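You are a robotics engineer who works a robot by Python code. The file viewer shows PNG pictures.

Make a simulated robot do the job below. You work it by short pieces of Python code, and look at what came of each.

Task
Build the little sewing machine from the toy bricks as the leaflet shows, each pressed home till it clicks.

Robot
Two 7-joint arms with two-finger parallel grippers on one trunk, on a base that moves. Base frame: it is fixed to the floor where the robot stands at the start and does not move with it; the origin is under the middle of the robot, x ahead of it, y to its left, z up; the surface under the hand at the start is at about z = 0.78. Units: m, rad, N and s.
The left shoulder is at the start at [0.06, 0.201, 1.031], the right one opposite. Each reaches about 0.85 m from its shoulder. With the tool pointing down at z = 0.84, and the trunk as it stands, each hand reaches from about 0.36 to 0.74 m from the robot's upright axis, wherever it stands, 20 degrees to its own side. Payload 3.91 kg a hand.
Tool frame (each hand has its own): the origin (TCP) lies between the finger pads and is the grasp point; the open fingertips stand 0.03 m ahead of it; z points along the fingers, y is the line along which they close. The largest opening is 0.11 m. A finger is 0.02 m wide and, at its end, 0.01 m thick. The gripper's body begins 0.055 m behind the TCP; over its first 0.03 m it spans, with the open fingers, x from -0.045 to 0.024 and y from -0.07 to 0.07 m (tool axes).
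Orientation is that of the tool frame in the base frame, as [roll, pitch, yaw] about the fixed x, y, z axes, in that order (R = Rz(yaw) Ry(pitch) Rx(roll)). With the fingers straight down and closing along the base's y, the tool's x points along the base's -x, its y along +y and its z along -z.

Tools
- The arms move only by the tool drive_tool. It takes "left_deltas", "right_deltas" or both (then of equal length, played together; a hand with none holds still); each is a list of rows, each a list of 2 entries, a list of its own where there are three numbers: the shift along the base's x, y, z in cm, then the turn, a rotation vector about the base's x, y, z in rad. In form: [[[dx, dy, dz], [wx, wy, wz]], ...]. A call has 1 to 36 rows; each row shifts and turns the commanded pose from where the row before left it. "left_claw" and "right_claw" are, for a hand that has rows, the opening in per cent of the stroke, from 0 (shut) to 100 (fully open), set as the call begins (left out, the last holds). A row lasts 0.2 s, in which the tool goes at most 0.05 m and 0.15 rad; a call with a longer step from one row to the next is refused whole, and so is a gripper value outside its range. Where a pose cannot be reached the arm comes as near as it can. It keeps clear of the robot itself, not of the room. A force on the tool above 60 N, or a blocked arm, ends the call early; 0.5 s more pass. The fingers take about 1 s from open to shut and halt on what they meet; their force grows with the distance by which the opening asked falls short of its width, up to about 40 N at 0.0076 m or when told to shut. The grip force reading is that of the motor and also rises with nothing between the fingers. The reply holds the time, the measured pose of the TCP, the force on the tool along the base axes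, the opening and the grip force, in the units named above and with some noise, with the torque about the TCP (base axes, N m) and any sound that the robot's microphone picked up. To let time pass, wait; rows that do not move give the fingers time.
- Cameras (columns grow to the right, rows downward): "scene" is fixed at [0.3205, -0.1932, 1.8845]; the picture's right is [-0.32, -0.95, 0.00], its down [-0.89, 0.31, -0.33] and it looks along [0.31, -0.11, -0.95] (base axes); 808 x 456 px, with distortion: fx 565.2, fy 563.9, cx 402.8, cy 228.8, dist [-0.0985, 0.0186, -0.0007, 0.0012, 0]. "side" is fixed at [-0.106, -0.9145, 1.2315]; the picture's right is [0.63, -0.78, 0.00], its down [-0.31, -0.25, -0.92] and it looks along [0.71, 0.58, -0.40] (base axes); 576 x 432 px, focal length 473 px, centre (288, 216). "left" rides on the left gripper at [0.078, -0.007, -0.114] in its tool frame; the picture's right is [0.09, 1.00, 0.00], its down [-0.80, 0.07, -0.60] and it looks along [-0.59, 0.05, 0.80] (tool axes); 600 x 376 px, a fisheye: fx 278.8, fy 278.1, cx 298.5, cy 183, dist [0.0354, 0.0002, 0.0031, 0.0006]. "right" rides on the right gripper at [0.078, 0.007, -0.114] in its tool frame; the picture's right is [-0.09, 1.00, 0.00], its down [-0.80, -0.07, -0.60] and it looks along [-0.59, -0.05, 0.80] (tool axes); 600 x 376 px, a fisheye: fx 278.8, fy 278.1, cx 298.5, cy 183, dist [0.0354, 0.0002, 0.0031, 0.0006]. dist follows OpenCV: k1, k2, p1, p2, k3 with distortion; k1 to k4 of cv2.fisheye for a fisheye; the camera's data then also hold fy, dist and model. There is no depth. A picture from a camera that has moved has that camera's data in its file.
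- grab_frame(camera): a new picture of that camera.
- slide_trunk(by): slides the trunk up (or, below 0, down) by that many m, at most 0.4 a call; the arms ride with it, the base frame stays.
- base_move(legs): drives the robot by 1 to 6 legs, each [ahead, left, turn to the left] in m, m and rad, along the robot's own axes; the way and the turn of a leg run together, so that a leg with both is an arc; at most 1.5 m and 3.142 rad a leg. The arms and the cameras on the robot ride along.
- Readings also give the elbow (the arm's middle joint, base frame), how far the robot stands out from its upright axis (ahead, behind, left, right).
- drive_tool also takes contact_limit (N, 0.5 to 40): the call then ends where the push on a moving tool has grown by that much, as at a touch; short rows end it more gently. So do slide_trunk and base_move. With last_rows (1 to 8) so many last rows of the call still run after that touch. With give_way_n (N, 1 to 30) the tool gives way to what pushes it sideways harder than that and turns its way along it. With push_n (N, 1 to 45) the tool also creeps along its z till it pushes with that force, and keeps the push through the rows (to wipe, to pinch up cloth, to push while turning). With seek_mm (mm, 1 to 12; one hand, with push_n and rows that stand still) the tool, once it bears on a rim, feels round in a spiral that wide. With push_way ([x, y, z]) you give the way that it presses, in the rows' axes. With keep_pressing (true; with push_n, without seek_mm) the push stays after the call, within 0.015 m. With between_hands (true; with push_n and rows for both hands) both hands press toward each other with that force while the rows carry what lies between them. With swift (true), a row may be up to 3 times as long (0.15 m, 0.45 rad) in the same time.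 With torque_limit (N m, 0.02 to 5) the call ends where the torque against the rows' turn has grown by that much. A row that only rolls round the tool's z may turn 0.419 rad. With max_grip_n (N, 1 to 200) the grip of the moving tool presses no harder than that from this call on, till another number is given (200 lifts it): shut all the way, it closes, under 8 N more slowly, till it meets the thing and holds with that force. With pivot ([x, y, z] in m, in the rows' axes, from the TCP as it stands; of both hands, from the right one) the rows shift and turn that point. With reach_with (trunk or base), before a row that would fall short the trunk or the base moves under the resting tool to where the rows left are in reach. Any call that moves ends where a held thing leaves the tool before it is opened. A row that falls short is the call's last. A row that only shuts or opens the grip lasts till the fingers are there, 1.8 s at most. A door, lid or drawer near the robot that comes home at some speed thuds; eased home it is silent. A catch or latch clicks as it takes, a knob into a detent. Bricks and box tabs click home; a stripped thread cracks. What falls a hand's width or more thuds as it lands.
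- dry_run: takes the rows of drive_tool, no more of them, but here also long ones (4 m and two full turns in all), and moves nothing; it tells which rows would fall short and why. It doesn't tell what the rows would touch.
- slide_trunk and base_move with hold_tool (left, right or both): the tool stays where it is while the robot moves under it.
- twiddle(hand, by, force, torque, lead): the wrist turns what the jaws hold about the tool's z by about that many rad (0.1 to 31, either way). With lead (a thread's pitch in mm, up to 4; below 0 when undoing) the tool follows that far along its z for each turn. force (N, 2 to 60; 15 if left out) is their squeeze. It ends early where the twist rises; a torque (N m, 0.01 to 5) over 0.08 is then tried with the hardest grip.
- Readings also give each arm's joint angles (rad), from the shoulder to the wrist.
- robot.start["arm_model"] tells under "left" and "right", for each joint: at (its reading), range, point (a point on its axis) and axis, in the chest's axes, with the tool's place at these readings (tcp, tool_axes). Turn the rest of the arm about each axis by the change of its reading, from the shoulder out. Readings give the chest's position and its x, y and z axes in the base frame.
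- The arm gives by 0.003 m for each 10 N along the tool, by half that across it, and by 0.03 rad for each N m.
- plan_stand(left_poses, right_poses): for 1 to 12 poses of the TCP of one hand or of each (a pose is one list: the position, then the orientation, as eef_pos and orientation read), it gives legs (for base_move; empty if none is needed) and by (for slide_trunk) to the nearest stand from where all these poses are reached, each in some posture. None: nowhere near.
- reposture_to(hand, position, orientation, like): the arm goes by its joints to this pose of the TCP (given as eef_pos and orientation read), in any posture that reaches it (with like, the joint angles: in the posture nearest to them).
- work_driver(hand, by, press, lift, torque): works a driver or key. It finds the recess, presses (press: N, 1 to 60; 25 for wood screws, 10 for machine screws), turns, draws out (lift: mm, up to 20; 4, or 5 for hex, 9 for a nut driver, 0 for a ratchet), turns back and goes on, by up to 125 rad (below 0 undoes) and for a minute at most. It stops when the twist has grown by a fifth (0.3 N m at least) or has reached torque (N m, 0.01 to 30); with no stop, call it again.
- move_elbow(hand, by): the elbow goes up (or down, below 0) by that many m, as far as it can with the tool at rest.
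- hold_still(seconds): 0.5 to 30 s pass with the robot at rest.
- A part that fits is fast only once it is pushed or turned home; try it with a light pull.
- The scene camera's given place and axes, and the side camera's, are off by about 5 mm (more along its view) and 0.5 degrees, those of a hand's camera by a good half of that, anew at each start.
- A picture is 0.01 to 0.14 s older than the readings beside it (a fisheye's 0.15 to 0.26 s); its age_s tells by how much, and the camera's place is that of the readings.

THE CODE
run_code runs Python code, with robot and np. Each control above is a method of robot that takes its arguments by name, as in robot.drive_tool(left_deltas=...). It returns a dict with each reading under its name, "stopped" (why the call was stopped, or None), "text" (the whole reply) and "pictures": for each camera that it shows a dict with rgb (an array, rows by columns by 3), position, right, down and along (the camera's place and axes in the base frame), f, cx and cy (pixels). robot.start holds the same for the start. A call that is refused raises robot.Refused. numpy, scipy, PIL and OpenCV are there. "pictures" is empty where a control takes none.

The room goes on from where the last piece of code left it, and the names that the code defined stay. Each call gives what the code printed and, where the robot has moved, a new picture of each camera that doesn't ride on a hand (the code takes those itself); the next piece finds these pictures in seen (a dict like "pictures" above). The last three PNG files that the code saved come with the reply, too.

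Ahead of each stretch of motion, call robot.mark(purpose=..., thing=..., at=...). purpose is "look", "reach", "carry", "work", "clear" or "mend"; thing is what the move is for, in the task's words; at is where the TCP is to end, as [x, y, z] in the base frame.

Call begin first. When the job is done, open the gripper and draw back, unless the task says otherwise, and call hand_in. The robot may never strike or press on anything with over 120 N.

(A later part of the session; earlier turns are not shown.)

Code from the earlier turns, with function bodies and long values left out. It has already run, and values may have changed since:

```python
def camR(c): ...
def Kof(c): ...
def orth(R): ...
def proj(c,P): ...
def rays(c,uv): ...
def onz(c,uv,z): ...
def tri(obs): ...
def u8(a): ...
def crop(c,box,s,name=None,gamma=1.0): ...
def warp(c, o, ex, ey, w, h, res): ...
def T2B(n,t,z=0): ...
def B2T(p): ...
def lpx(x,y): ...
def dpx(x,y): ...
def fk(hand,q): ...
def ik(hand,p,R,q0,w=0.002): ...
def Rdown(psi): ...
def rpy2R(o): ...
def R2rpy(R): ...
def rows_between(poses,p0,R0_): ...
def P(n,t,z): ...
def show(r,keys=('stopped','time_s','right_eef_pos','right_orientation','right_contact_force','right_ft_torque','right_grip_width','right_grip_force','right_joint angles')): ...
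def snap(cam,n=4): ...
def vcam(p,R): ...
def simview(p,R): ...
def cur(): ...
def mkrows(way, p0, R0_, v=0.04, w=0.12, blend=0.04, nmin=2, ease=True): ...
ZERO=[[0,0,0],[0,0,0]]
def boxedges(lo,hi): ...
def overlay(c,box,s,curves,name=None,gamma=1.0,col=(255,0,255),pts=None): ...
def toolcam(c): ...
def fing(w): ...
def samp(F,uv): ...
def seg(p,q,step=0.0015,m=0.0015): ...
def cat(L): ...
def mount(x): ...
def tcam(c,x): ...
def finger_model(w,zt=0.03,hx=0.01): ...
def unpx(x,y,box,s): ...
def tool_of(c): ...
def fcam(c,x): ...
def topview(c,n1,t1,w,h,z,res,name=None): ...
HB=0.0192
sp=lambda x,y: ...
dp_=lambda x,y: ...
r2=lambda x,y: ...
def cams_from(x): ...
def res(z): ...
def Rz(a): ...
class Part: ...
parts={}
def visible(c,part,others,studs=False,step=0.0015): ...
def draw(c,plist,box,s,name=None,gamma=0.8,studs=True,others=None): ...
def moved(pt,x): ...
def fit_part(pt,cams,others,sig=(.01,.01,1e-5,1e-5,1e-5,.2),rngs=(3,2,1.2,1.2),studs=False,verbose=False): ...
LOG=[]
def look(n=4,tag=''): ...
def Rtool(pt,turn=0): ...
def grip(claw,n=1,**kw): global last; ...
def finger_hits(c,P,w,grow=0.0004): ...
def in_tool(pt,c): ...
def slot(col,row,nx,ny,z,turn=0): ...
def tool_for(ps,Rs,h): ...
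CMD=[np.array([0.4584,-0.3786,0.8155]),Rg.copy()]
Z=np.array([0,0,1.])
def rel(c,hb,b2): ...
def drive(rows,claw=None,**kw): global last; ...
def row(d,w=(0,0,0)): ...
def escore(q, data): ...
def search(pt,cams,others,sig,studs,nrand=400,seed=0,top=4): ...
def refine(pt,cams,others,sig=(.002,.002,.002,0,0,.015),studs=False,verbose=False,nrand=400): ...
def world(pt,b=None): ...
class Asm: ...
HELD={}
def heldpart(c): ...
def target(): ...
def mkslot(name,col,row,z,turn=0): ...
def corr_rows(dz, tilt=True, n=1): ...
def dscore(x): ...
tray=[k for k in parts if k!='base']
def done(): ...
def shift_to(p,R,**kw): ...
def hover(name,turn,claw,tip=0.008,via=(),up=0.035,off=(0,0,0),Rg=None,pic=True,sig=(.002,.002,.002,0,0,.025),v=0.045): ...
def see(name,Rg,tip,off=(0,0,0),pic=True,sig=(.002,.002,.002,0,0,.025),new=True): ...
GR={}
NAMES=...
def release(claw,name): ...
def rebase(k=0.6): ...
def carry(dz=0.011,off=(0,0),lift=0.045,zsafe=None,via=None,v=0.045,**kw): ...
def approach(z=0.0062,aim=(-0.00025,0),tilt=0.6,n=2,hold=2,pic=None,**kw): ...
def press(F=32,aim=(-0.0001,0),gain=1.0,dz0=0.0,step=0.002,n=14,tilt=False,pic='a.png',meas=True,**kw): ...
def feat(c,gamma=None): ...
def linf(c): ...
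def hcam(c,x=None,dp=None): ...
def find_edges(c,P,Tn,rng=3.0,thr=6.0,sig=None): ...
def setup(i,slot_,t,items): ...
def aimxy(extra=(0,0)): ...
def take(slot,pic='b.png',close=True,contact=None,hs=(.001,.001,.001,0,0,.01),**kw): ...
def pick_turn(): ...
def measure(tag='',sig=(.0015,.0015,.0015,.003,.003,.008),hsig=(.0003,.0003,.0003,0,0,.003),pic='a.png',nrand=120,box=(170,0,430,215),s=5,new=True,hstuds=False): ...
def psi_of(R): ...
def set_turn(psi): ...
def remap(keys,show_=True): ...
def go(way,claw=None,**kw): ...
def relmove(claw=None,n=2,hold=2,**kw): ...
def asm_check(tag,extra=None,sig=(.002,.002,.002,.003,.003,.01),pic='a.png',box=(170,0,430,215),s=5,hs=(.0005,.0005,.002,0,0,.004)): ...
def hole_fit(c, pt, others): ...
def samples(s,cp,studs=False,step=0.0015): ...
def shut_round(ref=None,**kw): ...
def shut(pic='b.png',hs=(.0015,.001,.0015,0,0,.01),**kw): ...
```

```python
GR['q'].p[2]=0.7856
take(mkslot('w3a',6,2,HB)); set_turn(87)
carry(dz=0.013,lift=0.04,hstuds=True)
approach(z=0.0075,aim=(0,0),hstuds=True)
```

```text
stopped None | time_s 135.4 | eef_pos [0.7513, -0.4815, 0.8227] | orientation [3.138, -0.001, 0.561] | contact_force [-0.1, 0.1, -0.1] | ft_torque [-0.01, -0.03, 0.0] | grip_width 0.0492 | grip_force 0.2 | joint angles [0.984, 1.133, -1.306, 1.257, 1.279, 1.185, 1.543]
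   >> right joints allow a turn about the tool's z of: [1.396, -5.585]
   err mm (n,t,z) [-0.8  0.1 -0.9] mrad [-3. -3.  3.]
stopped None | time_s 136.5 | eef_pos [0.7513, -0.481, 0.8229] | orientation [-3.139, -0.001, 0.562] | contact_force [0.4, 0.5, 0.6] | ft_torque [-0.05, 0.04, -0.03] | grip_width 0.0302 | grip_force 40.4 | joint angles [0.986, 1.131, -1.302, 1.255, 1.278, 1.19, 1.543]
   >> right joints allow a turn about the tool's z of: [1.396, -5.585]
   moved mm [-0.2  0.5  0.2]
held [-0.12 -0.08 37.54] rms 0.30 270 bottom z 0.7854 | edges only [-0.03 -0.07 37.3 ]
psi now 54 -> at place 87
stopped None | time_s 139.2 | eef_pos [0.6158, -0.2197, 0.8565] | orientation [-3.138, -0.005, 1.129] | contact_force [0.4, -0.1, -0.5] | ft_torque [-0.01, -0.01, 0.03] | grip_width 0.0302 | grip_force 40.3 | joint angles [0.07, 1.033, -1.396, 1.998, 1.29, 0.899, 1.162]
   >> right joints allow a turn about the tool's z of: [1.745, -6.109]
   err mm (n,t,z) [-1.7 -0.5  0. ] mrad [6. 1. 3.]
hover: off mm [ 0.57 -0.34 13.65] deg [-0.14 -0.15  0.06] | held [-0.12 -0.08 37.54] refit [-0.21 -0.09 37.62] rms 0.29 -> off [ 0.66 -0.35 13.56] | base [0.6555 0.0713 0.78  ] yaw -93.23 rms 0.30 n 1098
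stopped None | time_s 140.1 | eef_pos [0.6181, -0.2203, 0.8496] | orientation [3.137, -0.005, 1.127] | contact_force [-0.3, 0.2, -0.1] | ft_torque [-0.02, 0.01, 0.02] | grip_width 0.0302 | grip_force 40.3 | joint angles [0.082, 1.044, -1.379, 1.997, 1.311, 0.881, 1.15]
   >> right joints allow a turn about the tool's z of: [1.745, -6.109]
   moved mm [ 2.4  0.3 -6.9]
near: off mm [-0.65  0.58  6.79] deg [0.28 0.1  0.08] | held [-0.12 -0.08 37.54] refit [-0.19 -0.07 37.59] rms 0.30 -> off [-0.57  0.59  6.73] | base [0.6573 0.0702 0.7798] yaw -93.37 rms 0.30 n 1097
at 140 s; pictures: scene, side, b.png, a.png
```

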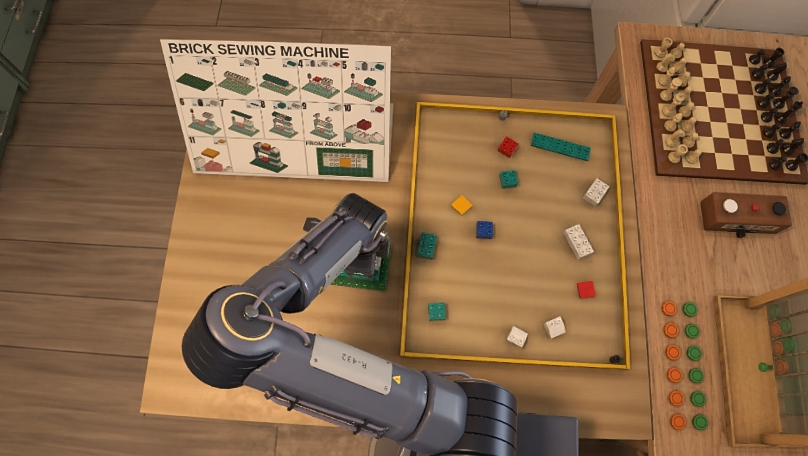

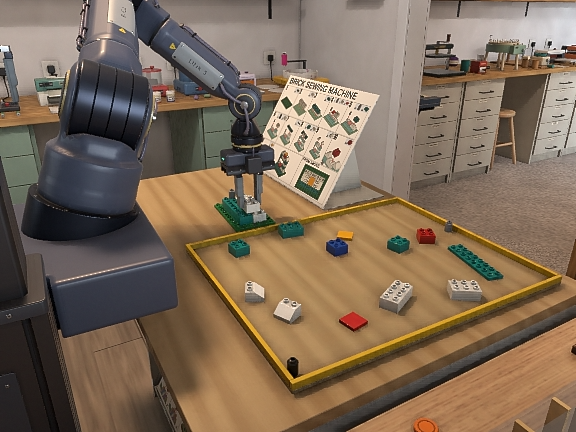

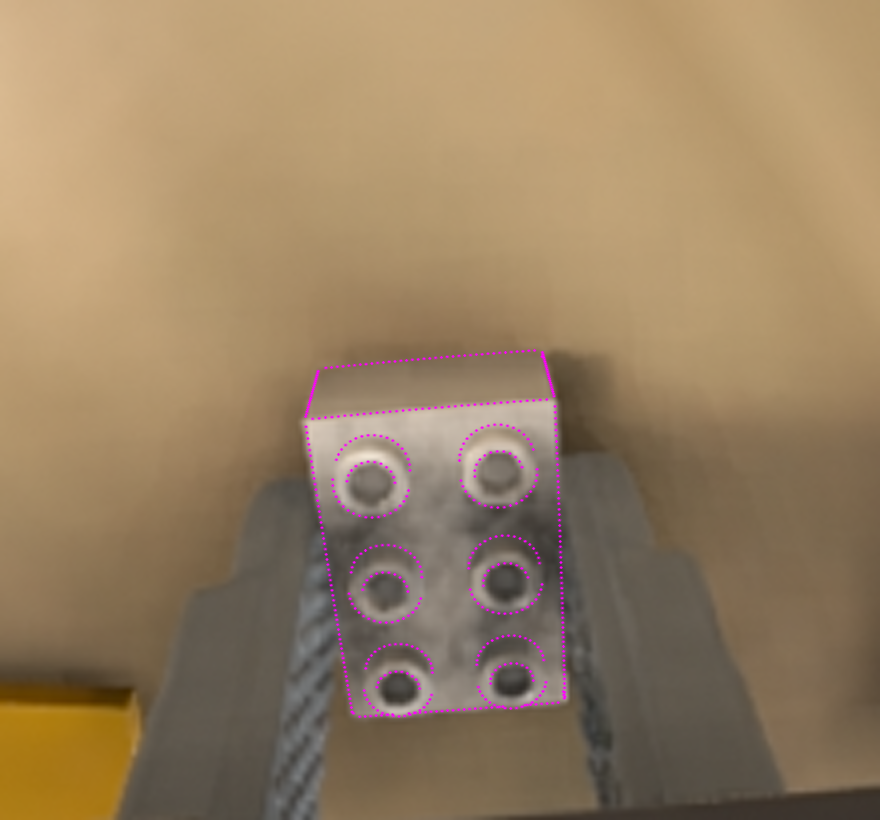

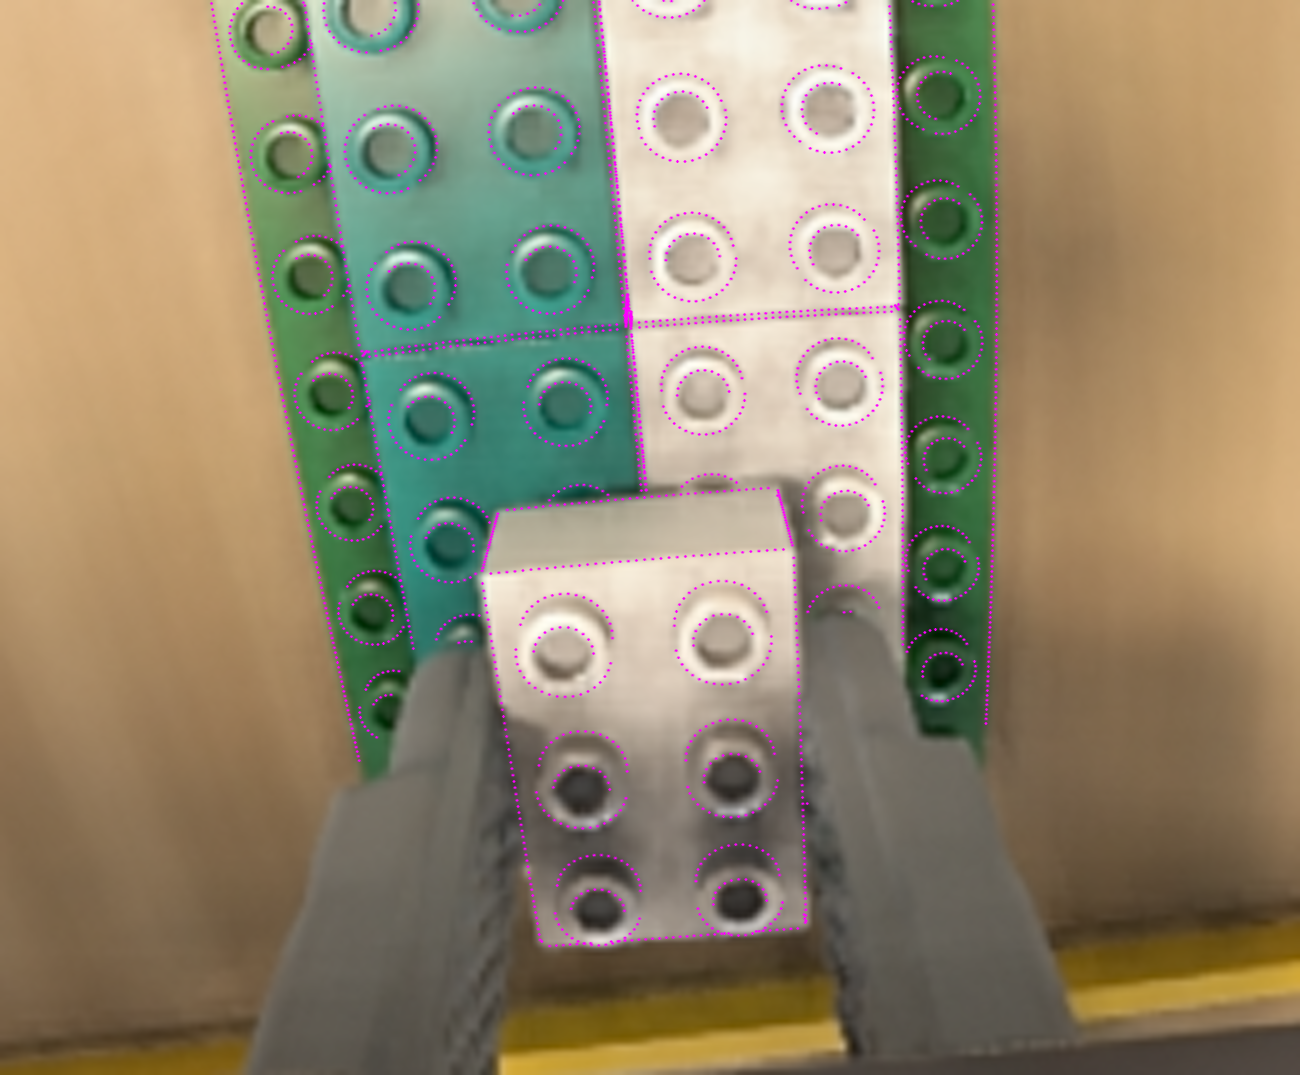

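```python
def press(F=28,aim=(0,0),gain=0.85,dz0=-0.0003,step=0.002,n=14,pic='a.png',**kw):
    nm=HELD['part'].name
    robot.mark(purpose='work',thing=NAMES[nm],at=(cur()[0]-Z*HELD['e'][2]).tolist())
    e0=HELD['e'].copy(); HELD['e'][:2]=(HELD['e'][:2]-np.array(aim))*gain; print('commanded',(-HELD['e'][:2]*1000).round(2))
    r=drive(corr_rows(dz0,tilt=False)+[row(-Z*0.001)]*2+[row(-Z*step)]*n,contact_limit=F)
    ck='heard: click' in r['text']
    b=parts['base']; p_,R_=cur(); h=HELD['h']
    kw.setdefault('hsig',(.0005,.0003,.0007,0,0,.003))
    measure('pressed',sig=(.0012,.0012,.0018,.003,.003,.005),pic=pic,nrand=200,**kw)
    print('CLICK' if ck else 'NO CLICK'); return ck
press(hstuds=True)
```

```text
commanded [ 0.55 -0.49]
stopped stopped in row 12 (right hand): the force on the tool changed by as much as was asked; the commanded pose now lies on the row's line, as far along as the tool got | time_s 143.0 | eef_pos [0.6176, -0.2202, 0.8422] | orientation [3.14, 0.003, 1.13] | contact_force [0.4, -0.4, 2.7] | ft_torque [0.01, 0.07, -0.02] | grip_width 0.0302 | grip_force 39.3 | joint angles [0.094, 1.051, -1.356, 1.991, 1.318, 0.866, 1.15]
   >> right joints allow a turn about the tool's z of: [1.92, -6.109]
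   >> heard: click
   >> stopped in row 12 (right hand): the force on the tool changed by as much as was asked; the commanded pose now lies on the row's line, as far along as the tool got
   moved mm [-0.5 -0.1 -7.4]
pressed: off mm [ 0.32  0.08 -0.44] deg [ 0.34 -0.33 -0.05] | held [-0.12 -0.08 37.54] refit [-0.16 -0.07 37.53] rms 0.29 -> off [ 0.36  0.09 -0.44] | base [0.6569 0.0707 0.7796] yaw -93.06 rms 0.31 n 1062
CLICK
at 143 s; pictures: scene, side, a.png
```

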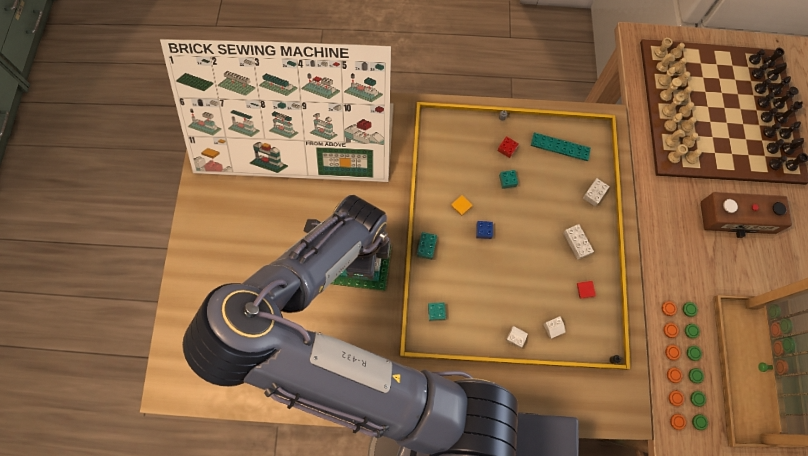

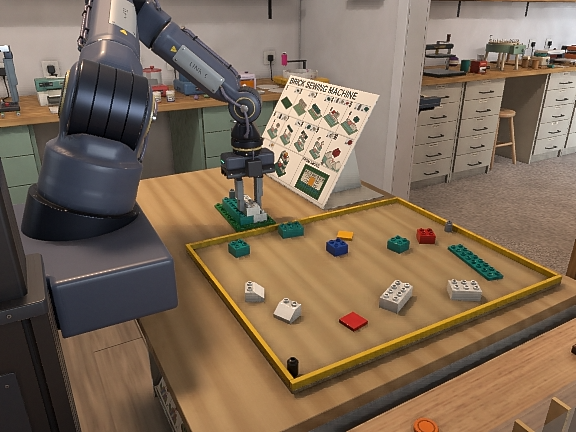

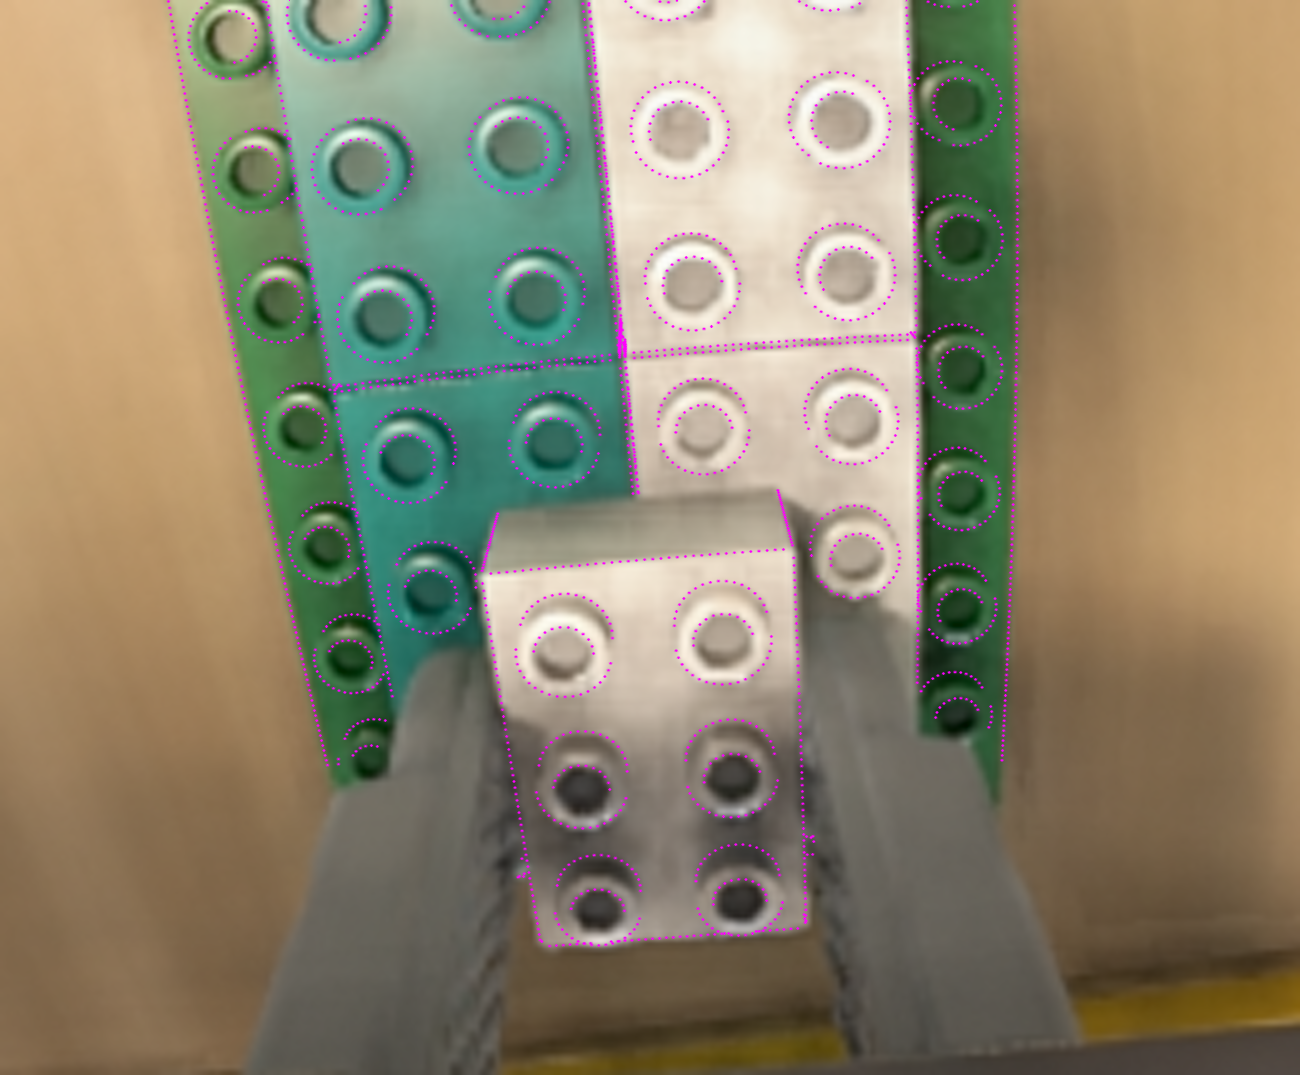

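```python
def floor_z(c,keys):
    zs=[]
    for k in keys:
        Pl,_=visible(c,parts[k],[parts[j] for j in tray],True); uv=proj(c,parts[k].W(Pl)) if len(Pl) else np.zeros((0,2))
        nvis=((uv[:,0]>4)&(uv[:,0]<595)&(uv[:,1]>4)).sum()
        if nvis<120: print(k,'hidden',nvis); continue
        r_=refine(parts[k],[c],[parts[j] for j in tray],sig=(.002,.002,.002,0,0,.02),studs=True,nrand=250); print(k,'floor z',r_.p[2].round(4),'rms %.2f'%r_.rms,r_.N,(B2T(r_.p-parts[k].p)*1000).round(1)); zs.append(r_.p[2])
    return zs
release(45,'w3a'); done(); rebase(0.5)
q=hover('rtile',np.pi/2,45,tip=0.001,via=[(CMD[0]+Z*0.04,CMD[1])],up=0.013)
floor_z(GR['c'],['w4c','s2','s1']); crop(GR['c'],(0,0,600,230),2.5,'b.png',0.8)
```

```text
stopped None | time_s 143.8 | eef_pos [0.6173, -0.2205, 0.8412] | orientation [3.141, 0.005, 1.13] | contact_force [0.8, 0.3, -0.4] | ft_torque [0.03, -0.03, 0.02] | grip_width 0.0495 | grip_force 0.2 | joint angles [0.096, 1.052, -1.353, 1.991, 1.319, 0.864, 1.148]
   >> right joints allow a turn about the tool's z of: [1.92, -6.109]
   moved mm [-0.2 -0.4 -1. ]
stopped None | time_s 146.8 | eef_pos [0.426, -0.6155, 0.8312] | orientation [-3.14, -0.002, 1.37] | contact_force [0.8, 0.0, -0.7] | ft_torque [0.02, 0.05, 0.0] | grip_width 0.0495 | grip_force 0.1 | joint angles [1.529, 0.941, -1.105, 1.895, 1.428, 1.037, -0.379]
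   >> right joints allow a turn about the tool's z of: [3.316, -2.618]
   err mm (n,t,z) [-2.2 -0.9  1.2] mrad [ 2.  1. -7.]
rtile moved mm [-0.98  1.48  0.45] deg [ 0.  -0.  -0.2] rms 0.17 109
   z 0.7864
w4c floor z 0.7856 rms 0.26 405 [-1.7  1.  -0.4]
s2 floor z 0.7886 rms 0.30 96 [-2.6  0.7  2.6]
s1 hidden 0
at 147 s; pictures: scene, side, a.png, b.png
```

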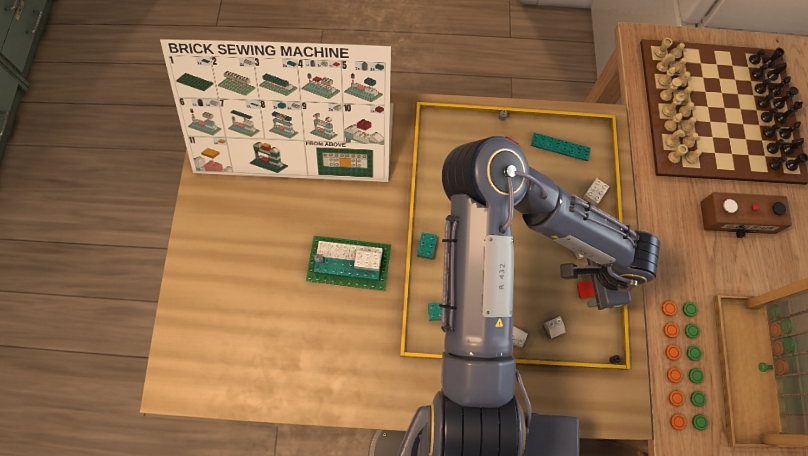

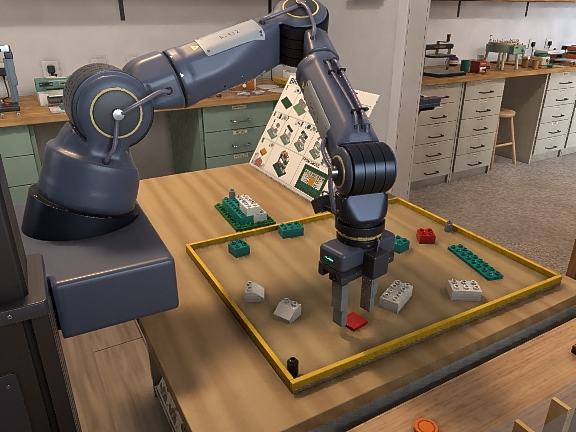

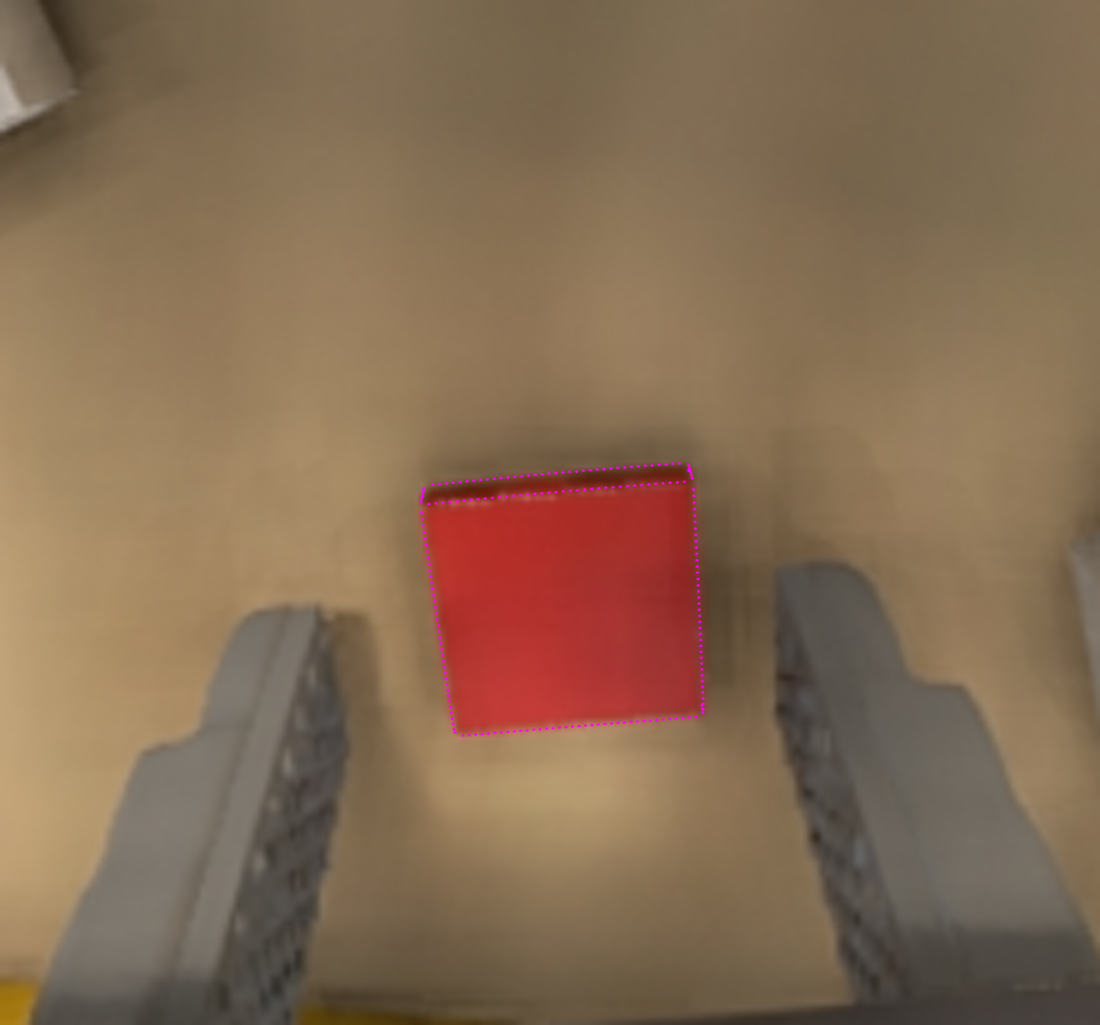

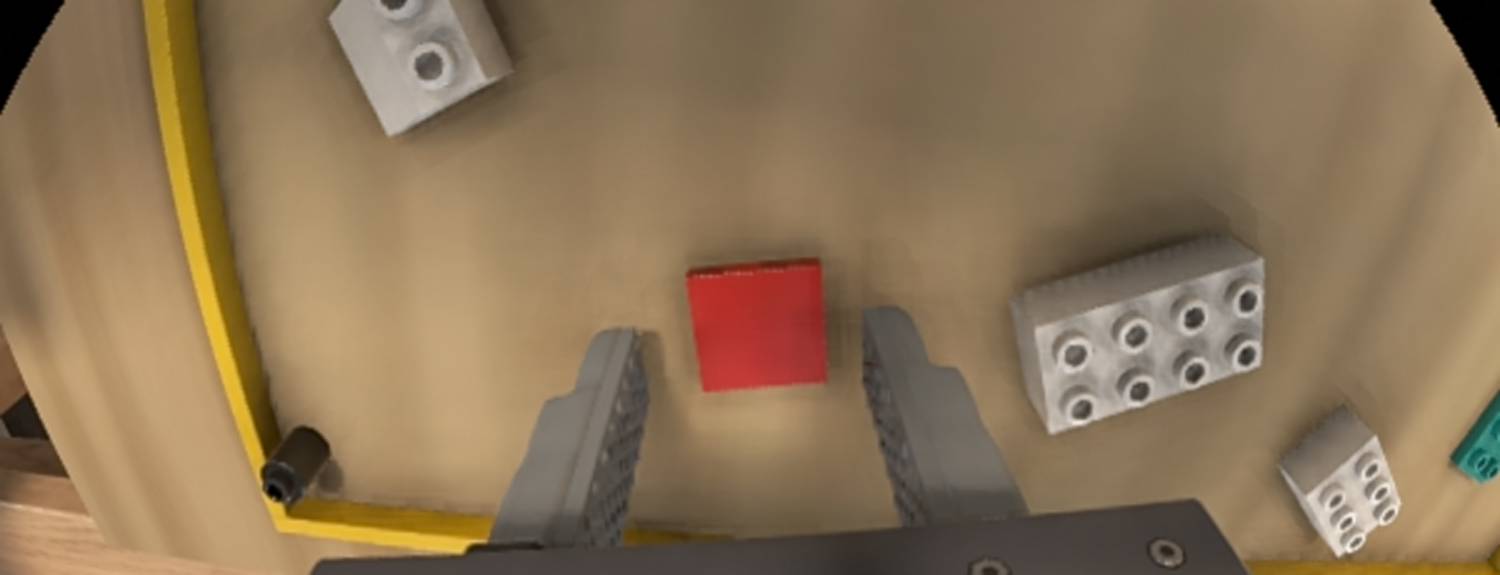

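```python
Cblk=GR['c']
GR['tip']=0.0013; GR['q'].p[2]=0.7862
relmove(n=3,hold=0)
q=GR['q']; HELD.clear(); HELD.update(part=parts['rtile'],slot=mkslot('rtile',3,2,HB),t=np.array([0,0,0.0311]),R=GR['Rg'].T@q.R)
shut(); floor_z(hcam(LOG[-1]),['w4c'])
set_turn(87)
```

```text
stopped None | time_s 147.7 | eef_pos [0.4308, -0.613, 0.8171] | orientation [3.136, 0.002, 1.377] | contact_force [-0.5, 0.1, 0.2] | ft_torque [0.0, 0.0, 0.0] | grip_width 0.0495 | grip_force 0.0 | joint angles [1.534, 0.963, -1.07, 1.892, 1.47, 1.014, -0.4]
   >> right joints allow a turn about the tool's z of: [3.316, -2.618]
   moved mm [  3.5   4.1 -14.1]
stopped None | time_s 148.7 | eef_pos [0.4305, -0.6126, 0.8173] | orientation [3.138, 0.003, 1.377] | contact_force [-0.6, -1.0, -0.4] | ft_torque [-0.01, -0.01, -0.02] | grip_width 0.0305 | grip_force 39.9 | joint angles [1.532, 0.962, -1.072, 1.892, 1.468, 1.012, -0.4]
   >> right joints allow a turn about the tool's z of: [3.316, -2.618]
   moved mm [-0.4  0.3  0.2]
held [-1.33 -0.14 31.62] rms 0.28 108 bottom z 0.7857 | edges only [-1.33 -0.14 31.62]
w4c floor z 0.7856 rms 0.29 393 [ 0.3  1.6 -0.4]
psi now 101 -> at place 87
at 149 s; pictures: scene, side, b.png
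```

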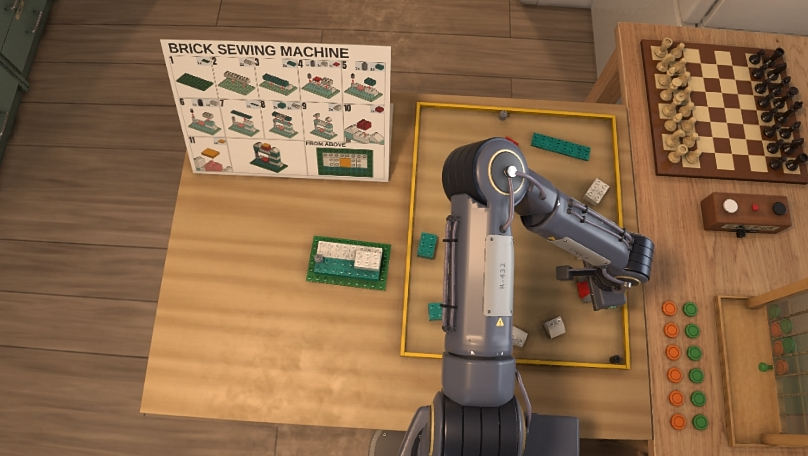

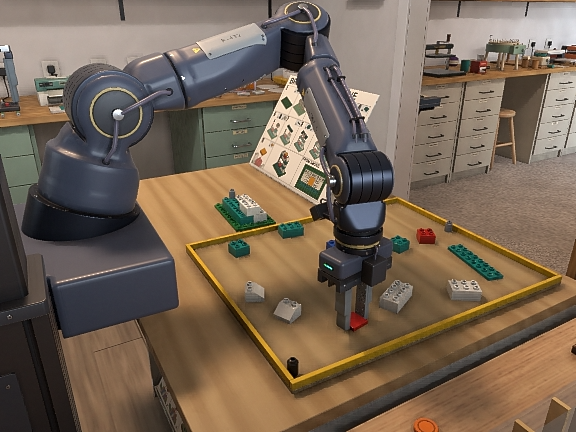

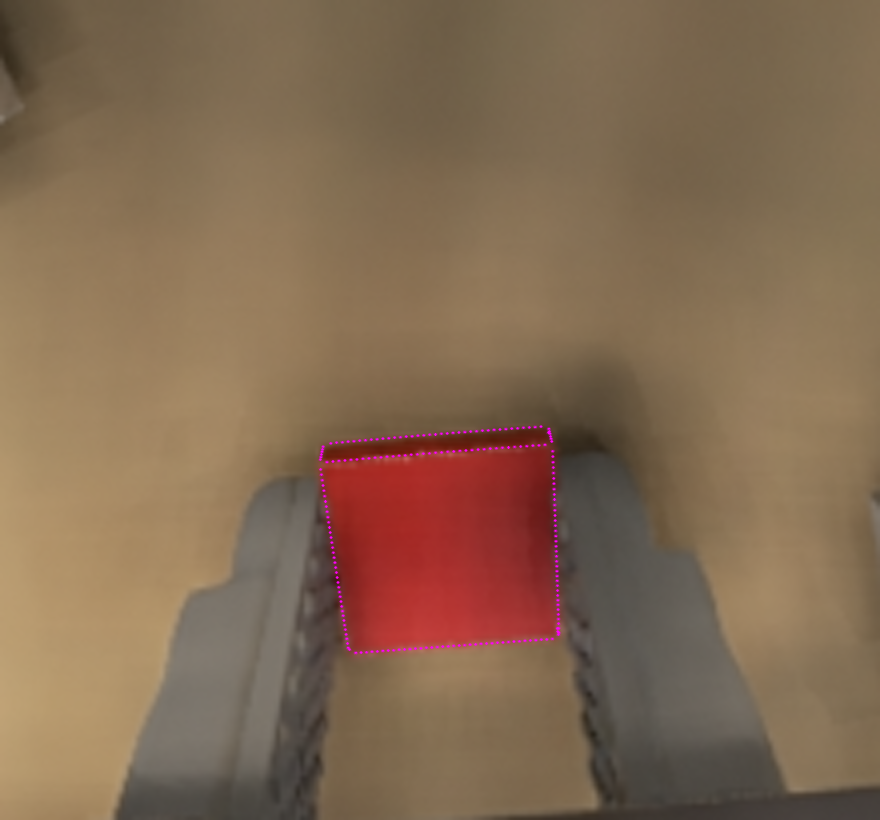

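```python
HELD['t']=np.array([-0.0012,-0.00012,0.0314])
carry(dz=0.013,lift=0.045)
approach(z=0.0075,aim=(0,0))
```

```text
stopped None | time_s 152.4 | eef_pos [0.643, -0.1687, 0.8496] | orientation [-3.141, -0.001, 1.129] | contact_force [1.6, -0.6, 1.1] | ft_torque [0.0, -0.02, -0.02] | grip_width 0.0305 | grip_force 40.0 | joint angles [0.017, 1.108, -1.382, 1.862, 1.255, 0.935, 1.365]
   >> right joints allow a turn about the tool's z of: [1.571, -6.109]
   err mm (n,t,z) [ 0.9  0.1 -0.1] mrad [ 1.  0. -4.]
hover: off mm [-0.27  0.82 12.83] deg [ 0.11 -0.16 -0.14] | held [-1.2  -0.12 31.4 ] refit [-1.23 -0.1  31.09] rms 0.31 -> off [-0.24  0.83 13.13] | base [0.6569 0.0707 0.7797] yaw -93.18 rms 0.29 n 1379
stopped None | time_s 153.2 | eef_pos [0.6421, -0.1702, 0.8453] | orientation [-3.141, -0.001, 1.128] | contact_force [0.3, 0.5, 0.0] | ft_torque [0.02, 0.0, 0.01] | grip_width 0.0305 | grip_force 39.9 | joint angles [0.024, 1.114, -1.368, 1.866, 1.267, 0.923, 1.356]
   >> right joints allow a turn about the tool's z of: [1.571, -6.109]
   moved mm [-0.3 -1.7 -4.3]
near: off mm [ 0.37 -0.03  7.71] deg [ 0.07 -0.14 -0.18] | held [-1.2  -0.12 31.4 ] refit [-1.28 -0.11 31.21] rms 0.32 -> off [ 0.46 -0.02  7.9 ] | base [0.6576 0.0695 0.7805] yaw -93.19 rms 0.29 n 1314
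at 153 s; pictures: scene, side, a.png
```

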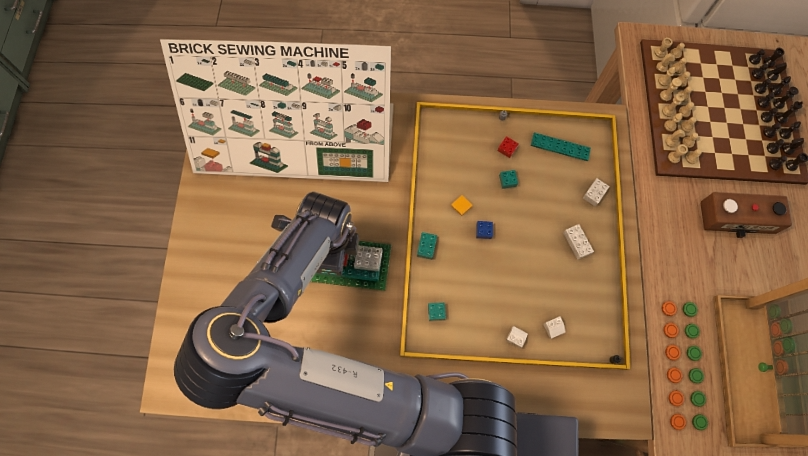

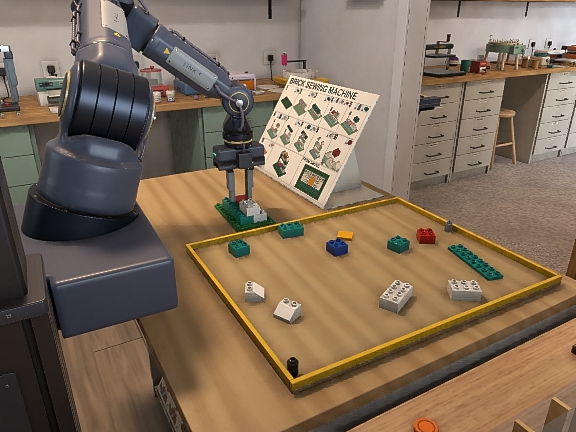

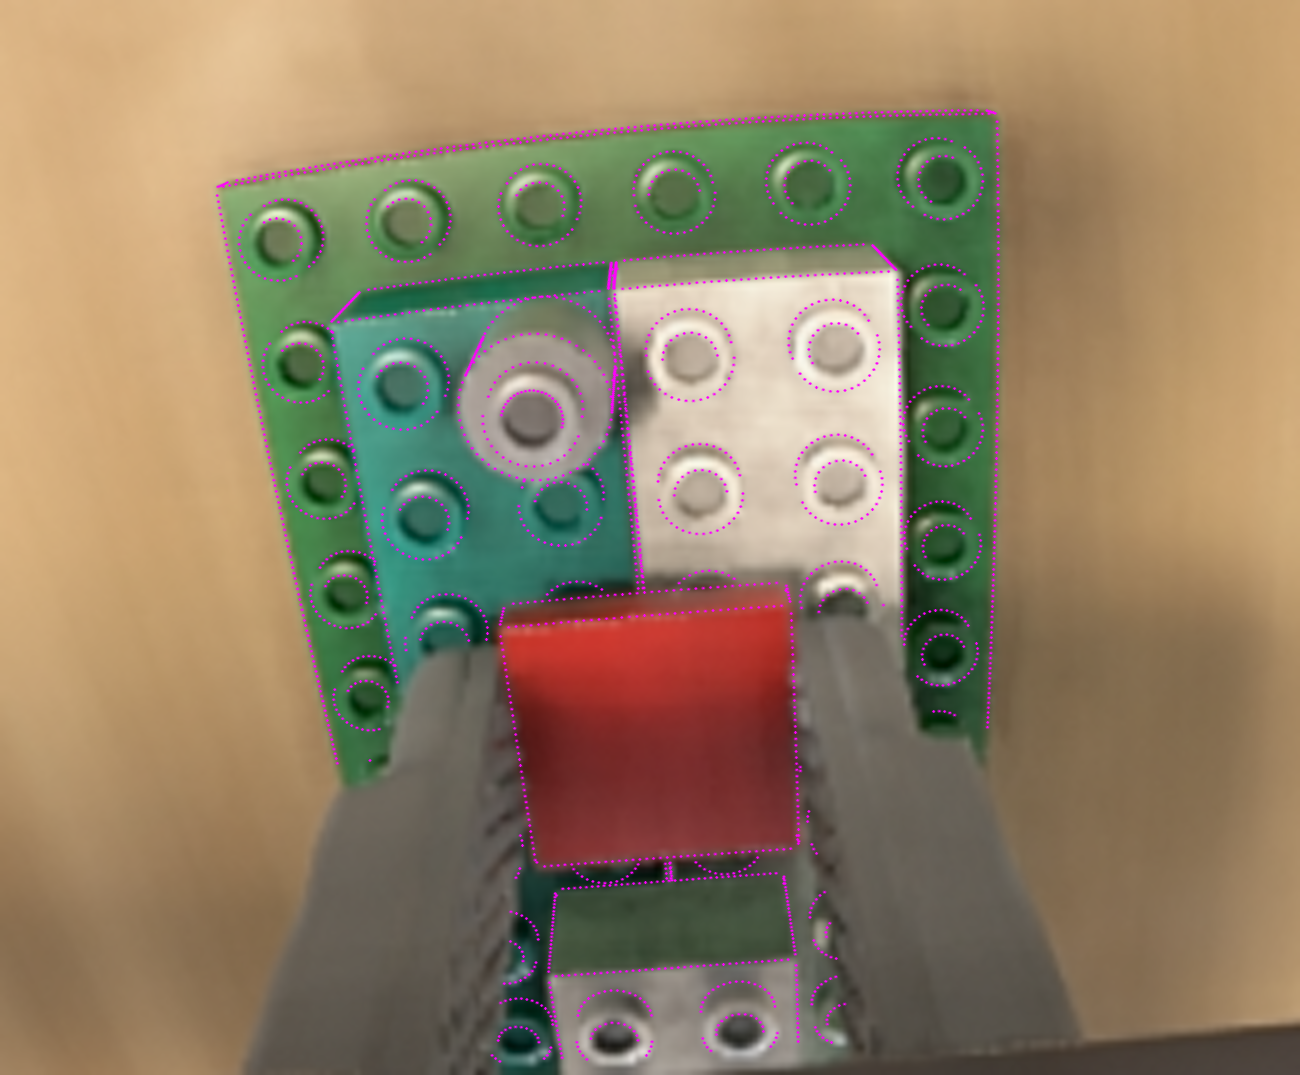

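```python
press(F=7,aim=(0.0001,0),step=0.001,n=10)
```

```text
commanded [-0.23  0.03]
stopped stopped in row 9 (right hand): the force on the tool changed by as much as was asked; the commanded pose now lies on the row's line, as far along as the tool got | time_s 155.6 | eef_pos [0.641, -0.1684, 0.8404] | orientation [3.141, -0.002, 1.138] | contact_force [0.4, 0.0, -0.5] | ft_torque [0.01, -0.04, 0.0] | grip_width 0.0305 | grip_force 40.0 | joint angles [0.033, 1.119, -1.353, 1.864, 1.276, 0.913, 1.344]
   >> right joints allow a turn about the tool's z of: [1.571, -6.109]
   >> stopped in row 9 (right hand): the force on the tool changed by as much as was asked; the commanded pose now lies on the row's line, as far along as the tool got
   moved mm [-1.7  1.2 -4.9]
pressed: off mm [0.2  0.01 2.58] deg [ 0.08 -0.23  0.05] | held [-1.2  -0.12 31.4 ] refit [-1.04 -0.08 30.9 ] rms 0.29 -> off [0.04 0.04 3.08] | base [0.656  0.0707 0.7807] yaw -92.85 rms 0.29 n 1296
NO CLICK
at 156 s; pictures: scene, side, a.png
```

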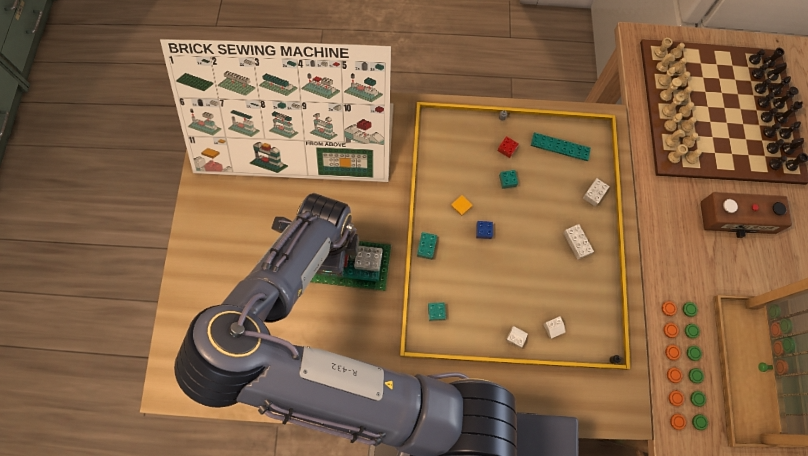

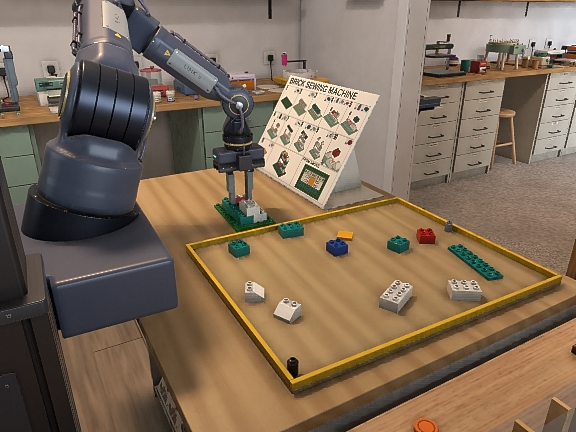

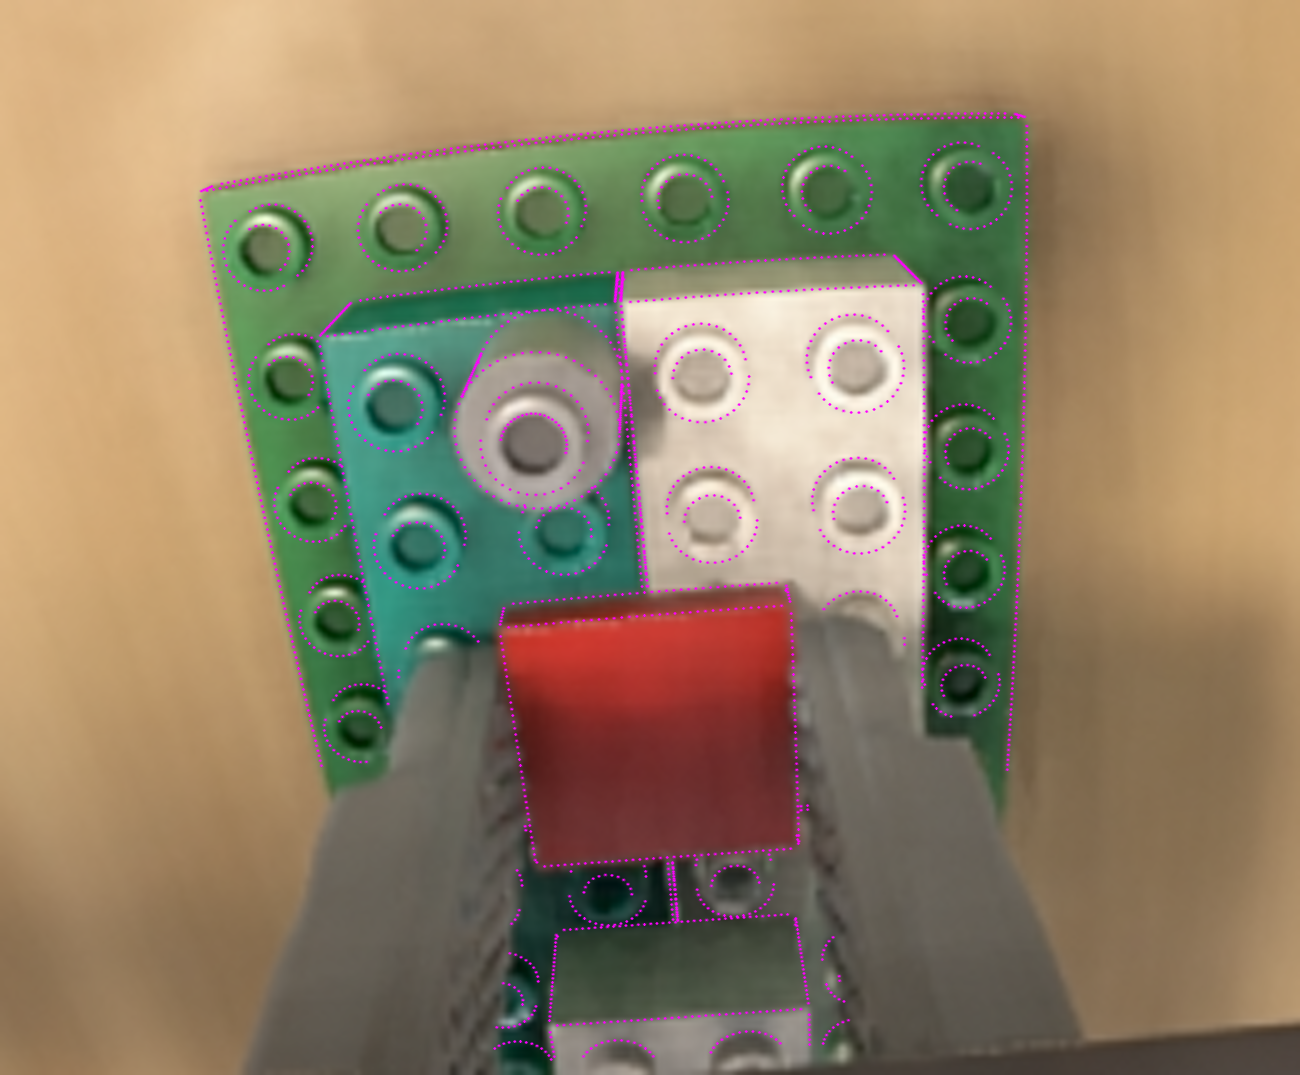

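```python
robot.mark(purpose='work',thing='red tile',at=(cur()[0]+Z*0.002).tolist())
drive([ZERO],claw=33)
drive([row([0,0,0.005]),row([0,0,0.0035])])
drive([ZERO],claw=6)
x_=HELD['slot'].copy(); x_.p=x_.p+[0,0,0.003]
c,h=asm_check('loose rtile',x_)
```

```text
stopped None | time_s 156.3 | eef_pos [0.6407, -0.1686, 0.8405] | orientation [-3.14, -0.001, 1.138] | contact_force [0.1, -0.7, -0.1] | ft_torque [0.0, -0.01, 0.01] | grip_width 0.0367 | grip_force 0.0 | joint angles [0.033, 1.119, -1.354, 1.864, 1.274, 0.915, 1.346]
   >> right joints allow a turn about the tool's z of: [1.571, -6.109]
   moved mm [-0.2 -0.3  0.1]
stopped None | time_s 157.0 | eef_pos [0.6402, -0.1681, 0.8473] | orientation [-3.14, -0.001, 1.138] | contact_force [-0.7, -0.3, -0.2] | ft_torque [0.0, 0.01, 0.02] | grip_width 0.0367 | grip_force 0.0 | joint angles [0.017, 1.105, -1.372, 1.871, 1.253, 0.923, 1.354]
   >> right joints allow a turn about the tool's z of: [1.571, -6.109]
   moved mm [-0.7  0.3  6.8]
stopped None | time_s 157.8 | eef_pos [0.6416, -0.1684, 0.8485] | orientation [-3.14, -0.001, 1.138] | contact_force [-1.3, 0.2, -0.6] | ft_torque [0.03, 0.04, 0.01] | grip_width 0.0073 | grip_force 0.0 | joint angles [0.019, 1.107, -1.372, 1.864, 1.25, 0.927, 1.36]
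   >> right joints allow a turn about the tool's z of: [1.571, -6.109]
   moved mm [1.4 0.3 1.2]
loose rtile: base [0.6564 0.0707 0.7803] yaw -92.82 rms 0.29 n 1485 | part off [-0.14  0.2   3.35] rms 0.27 in tool [-1.1 -0.  39.2]
at 158 s; pictures: scene, side, a.png
```

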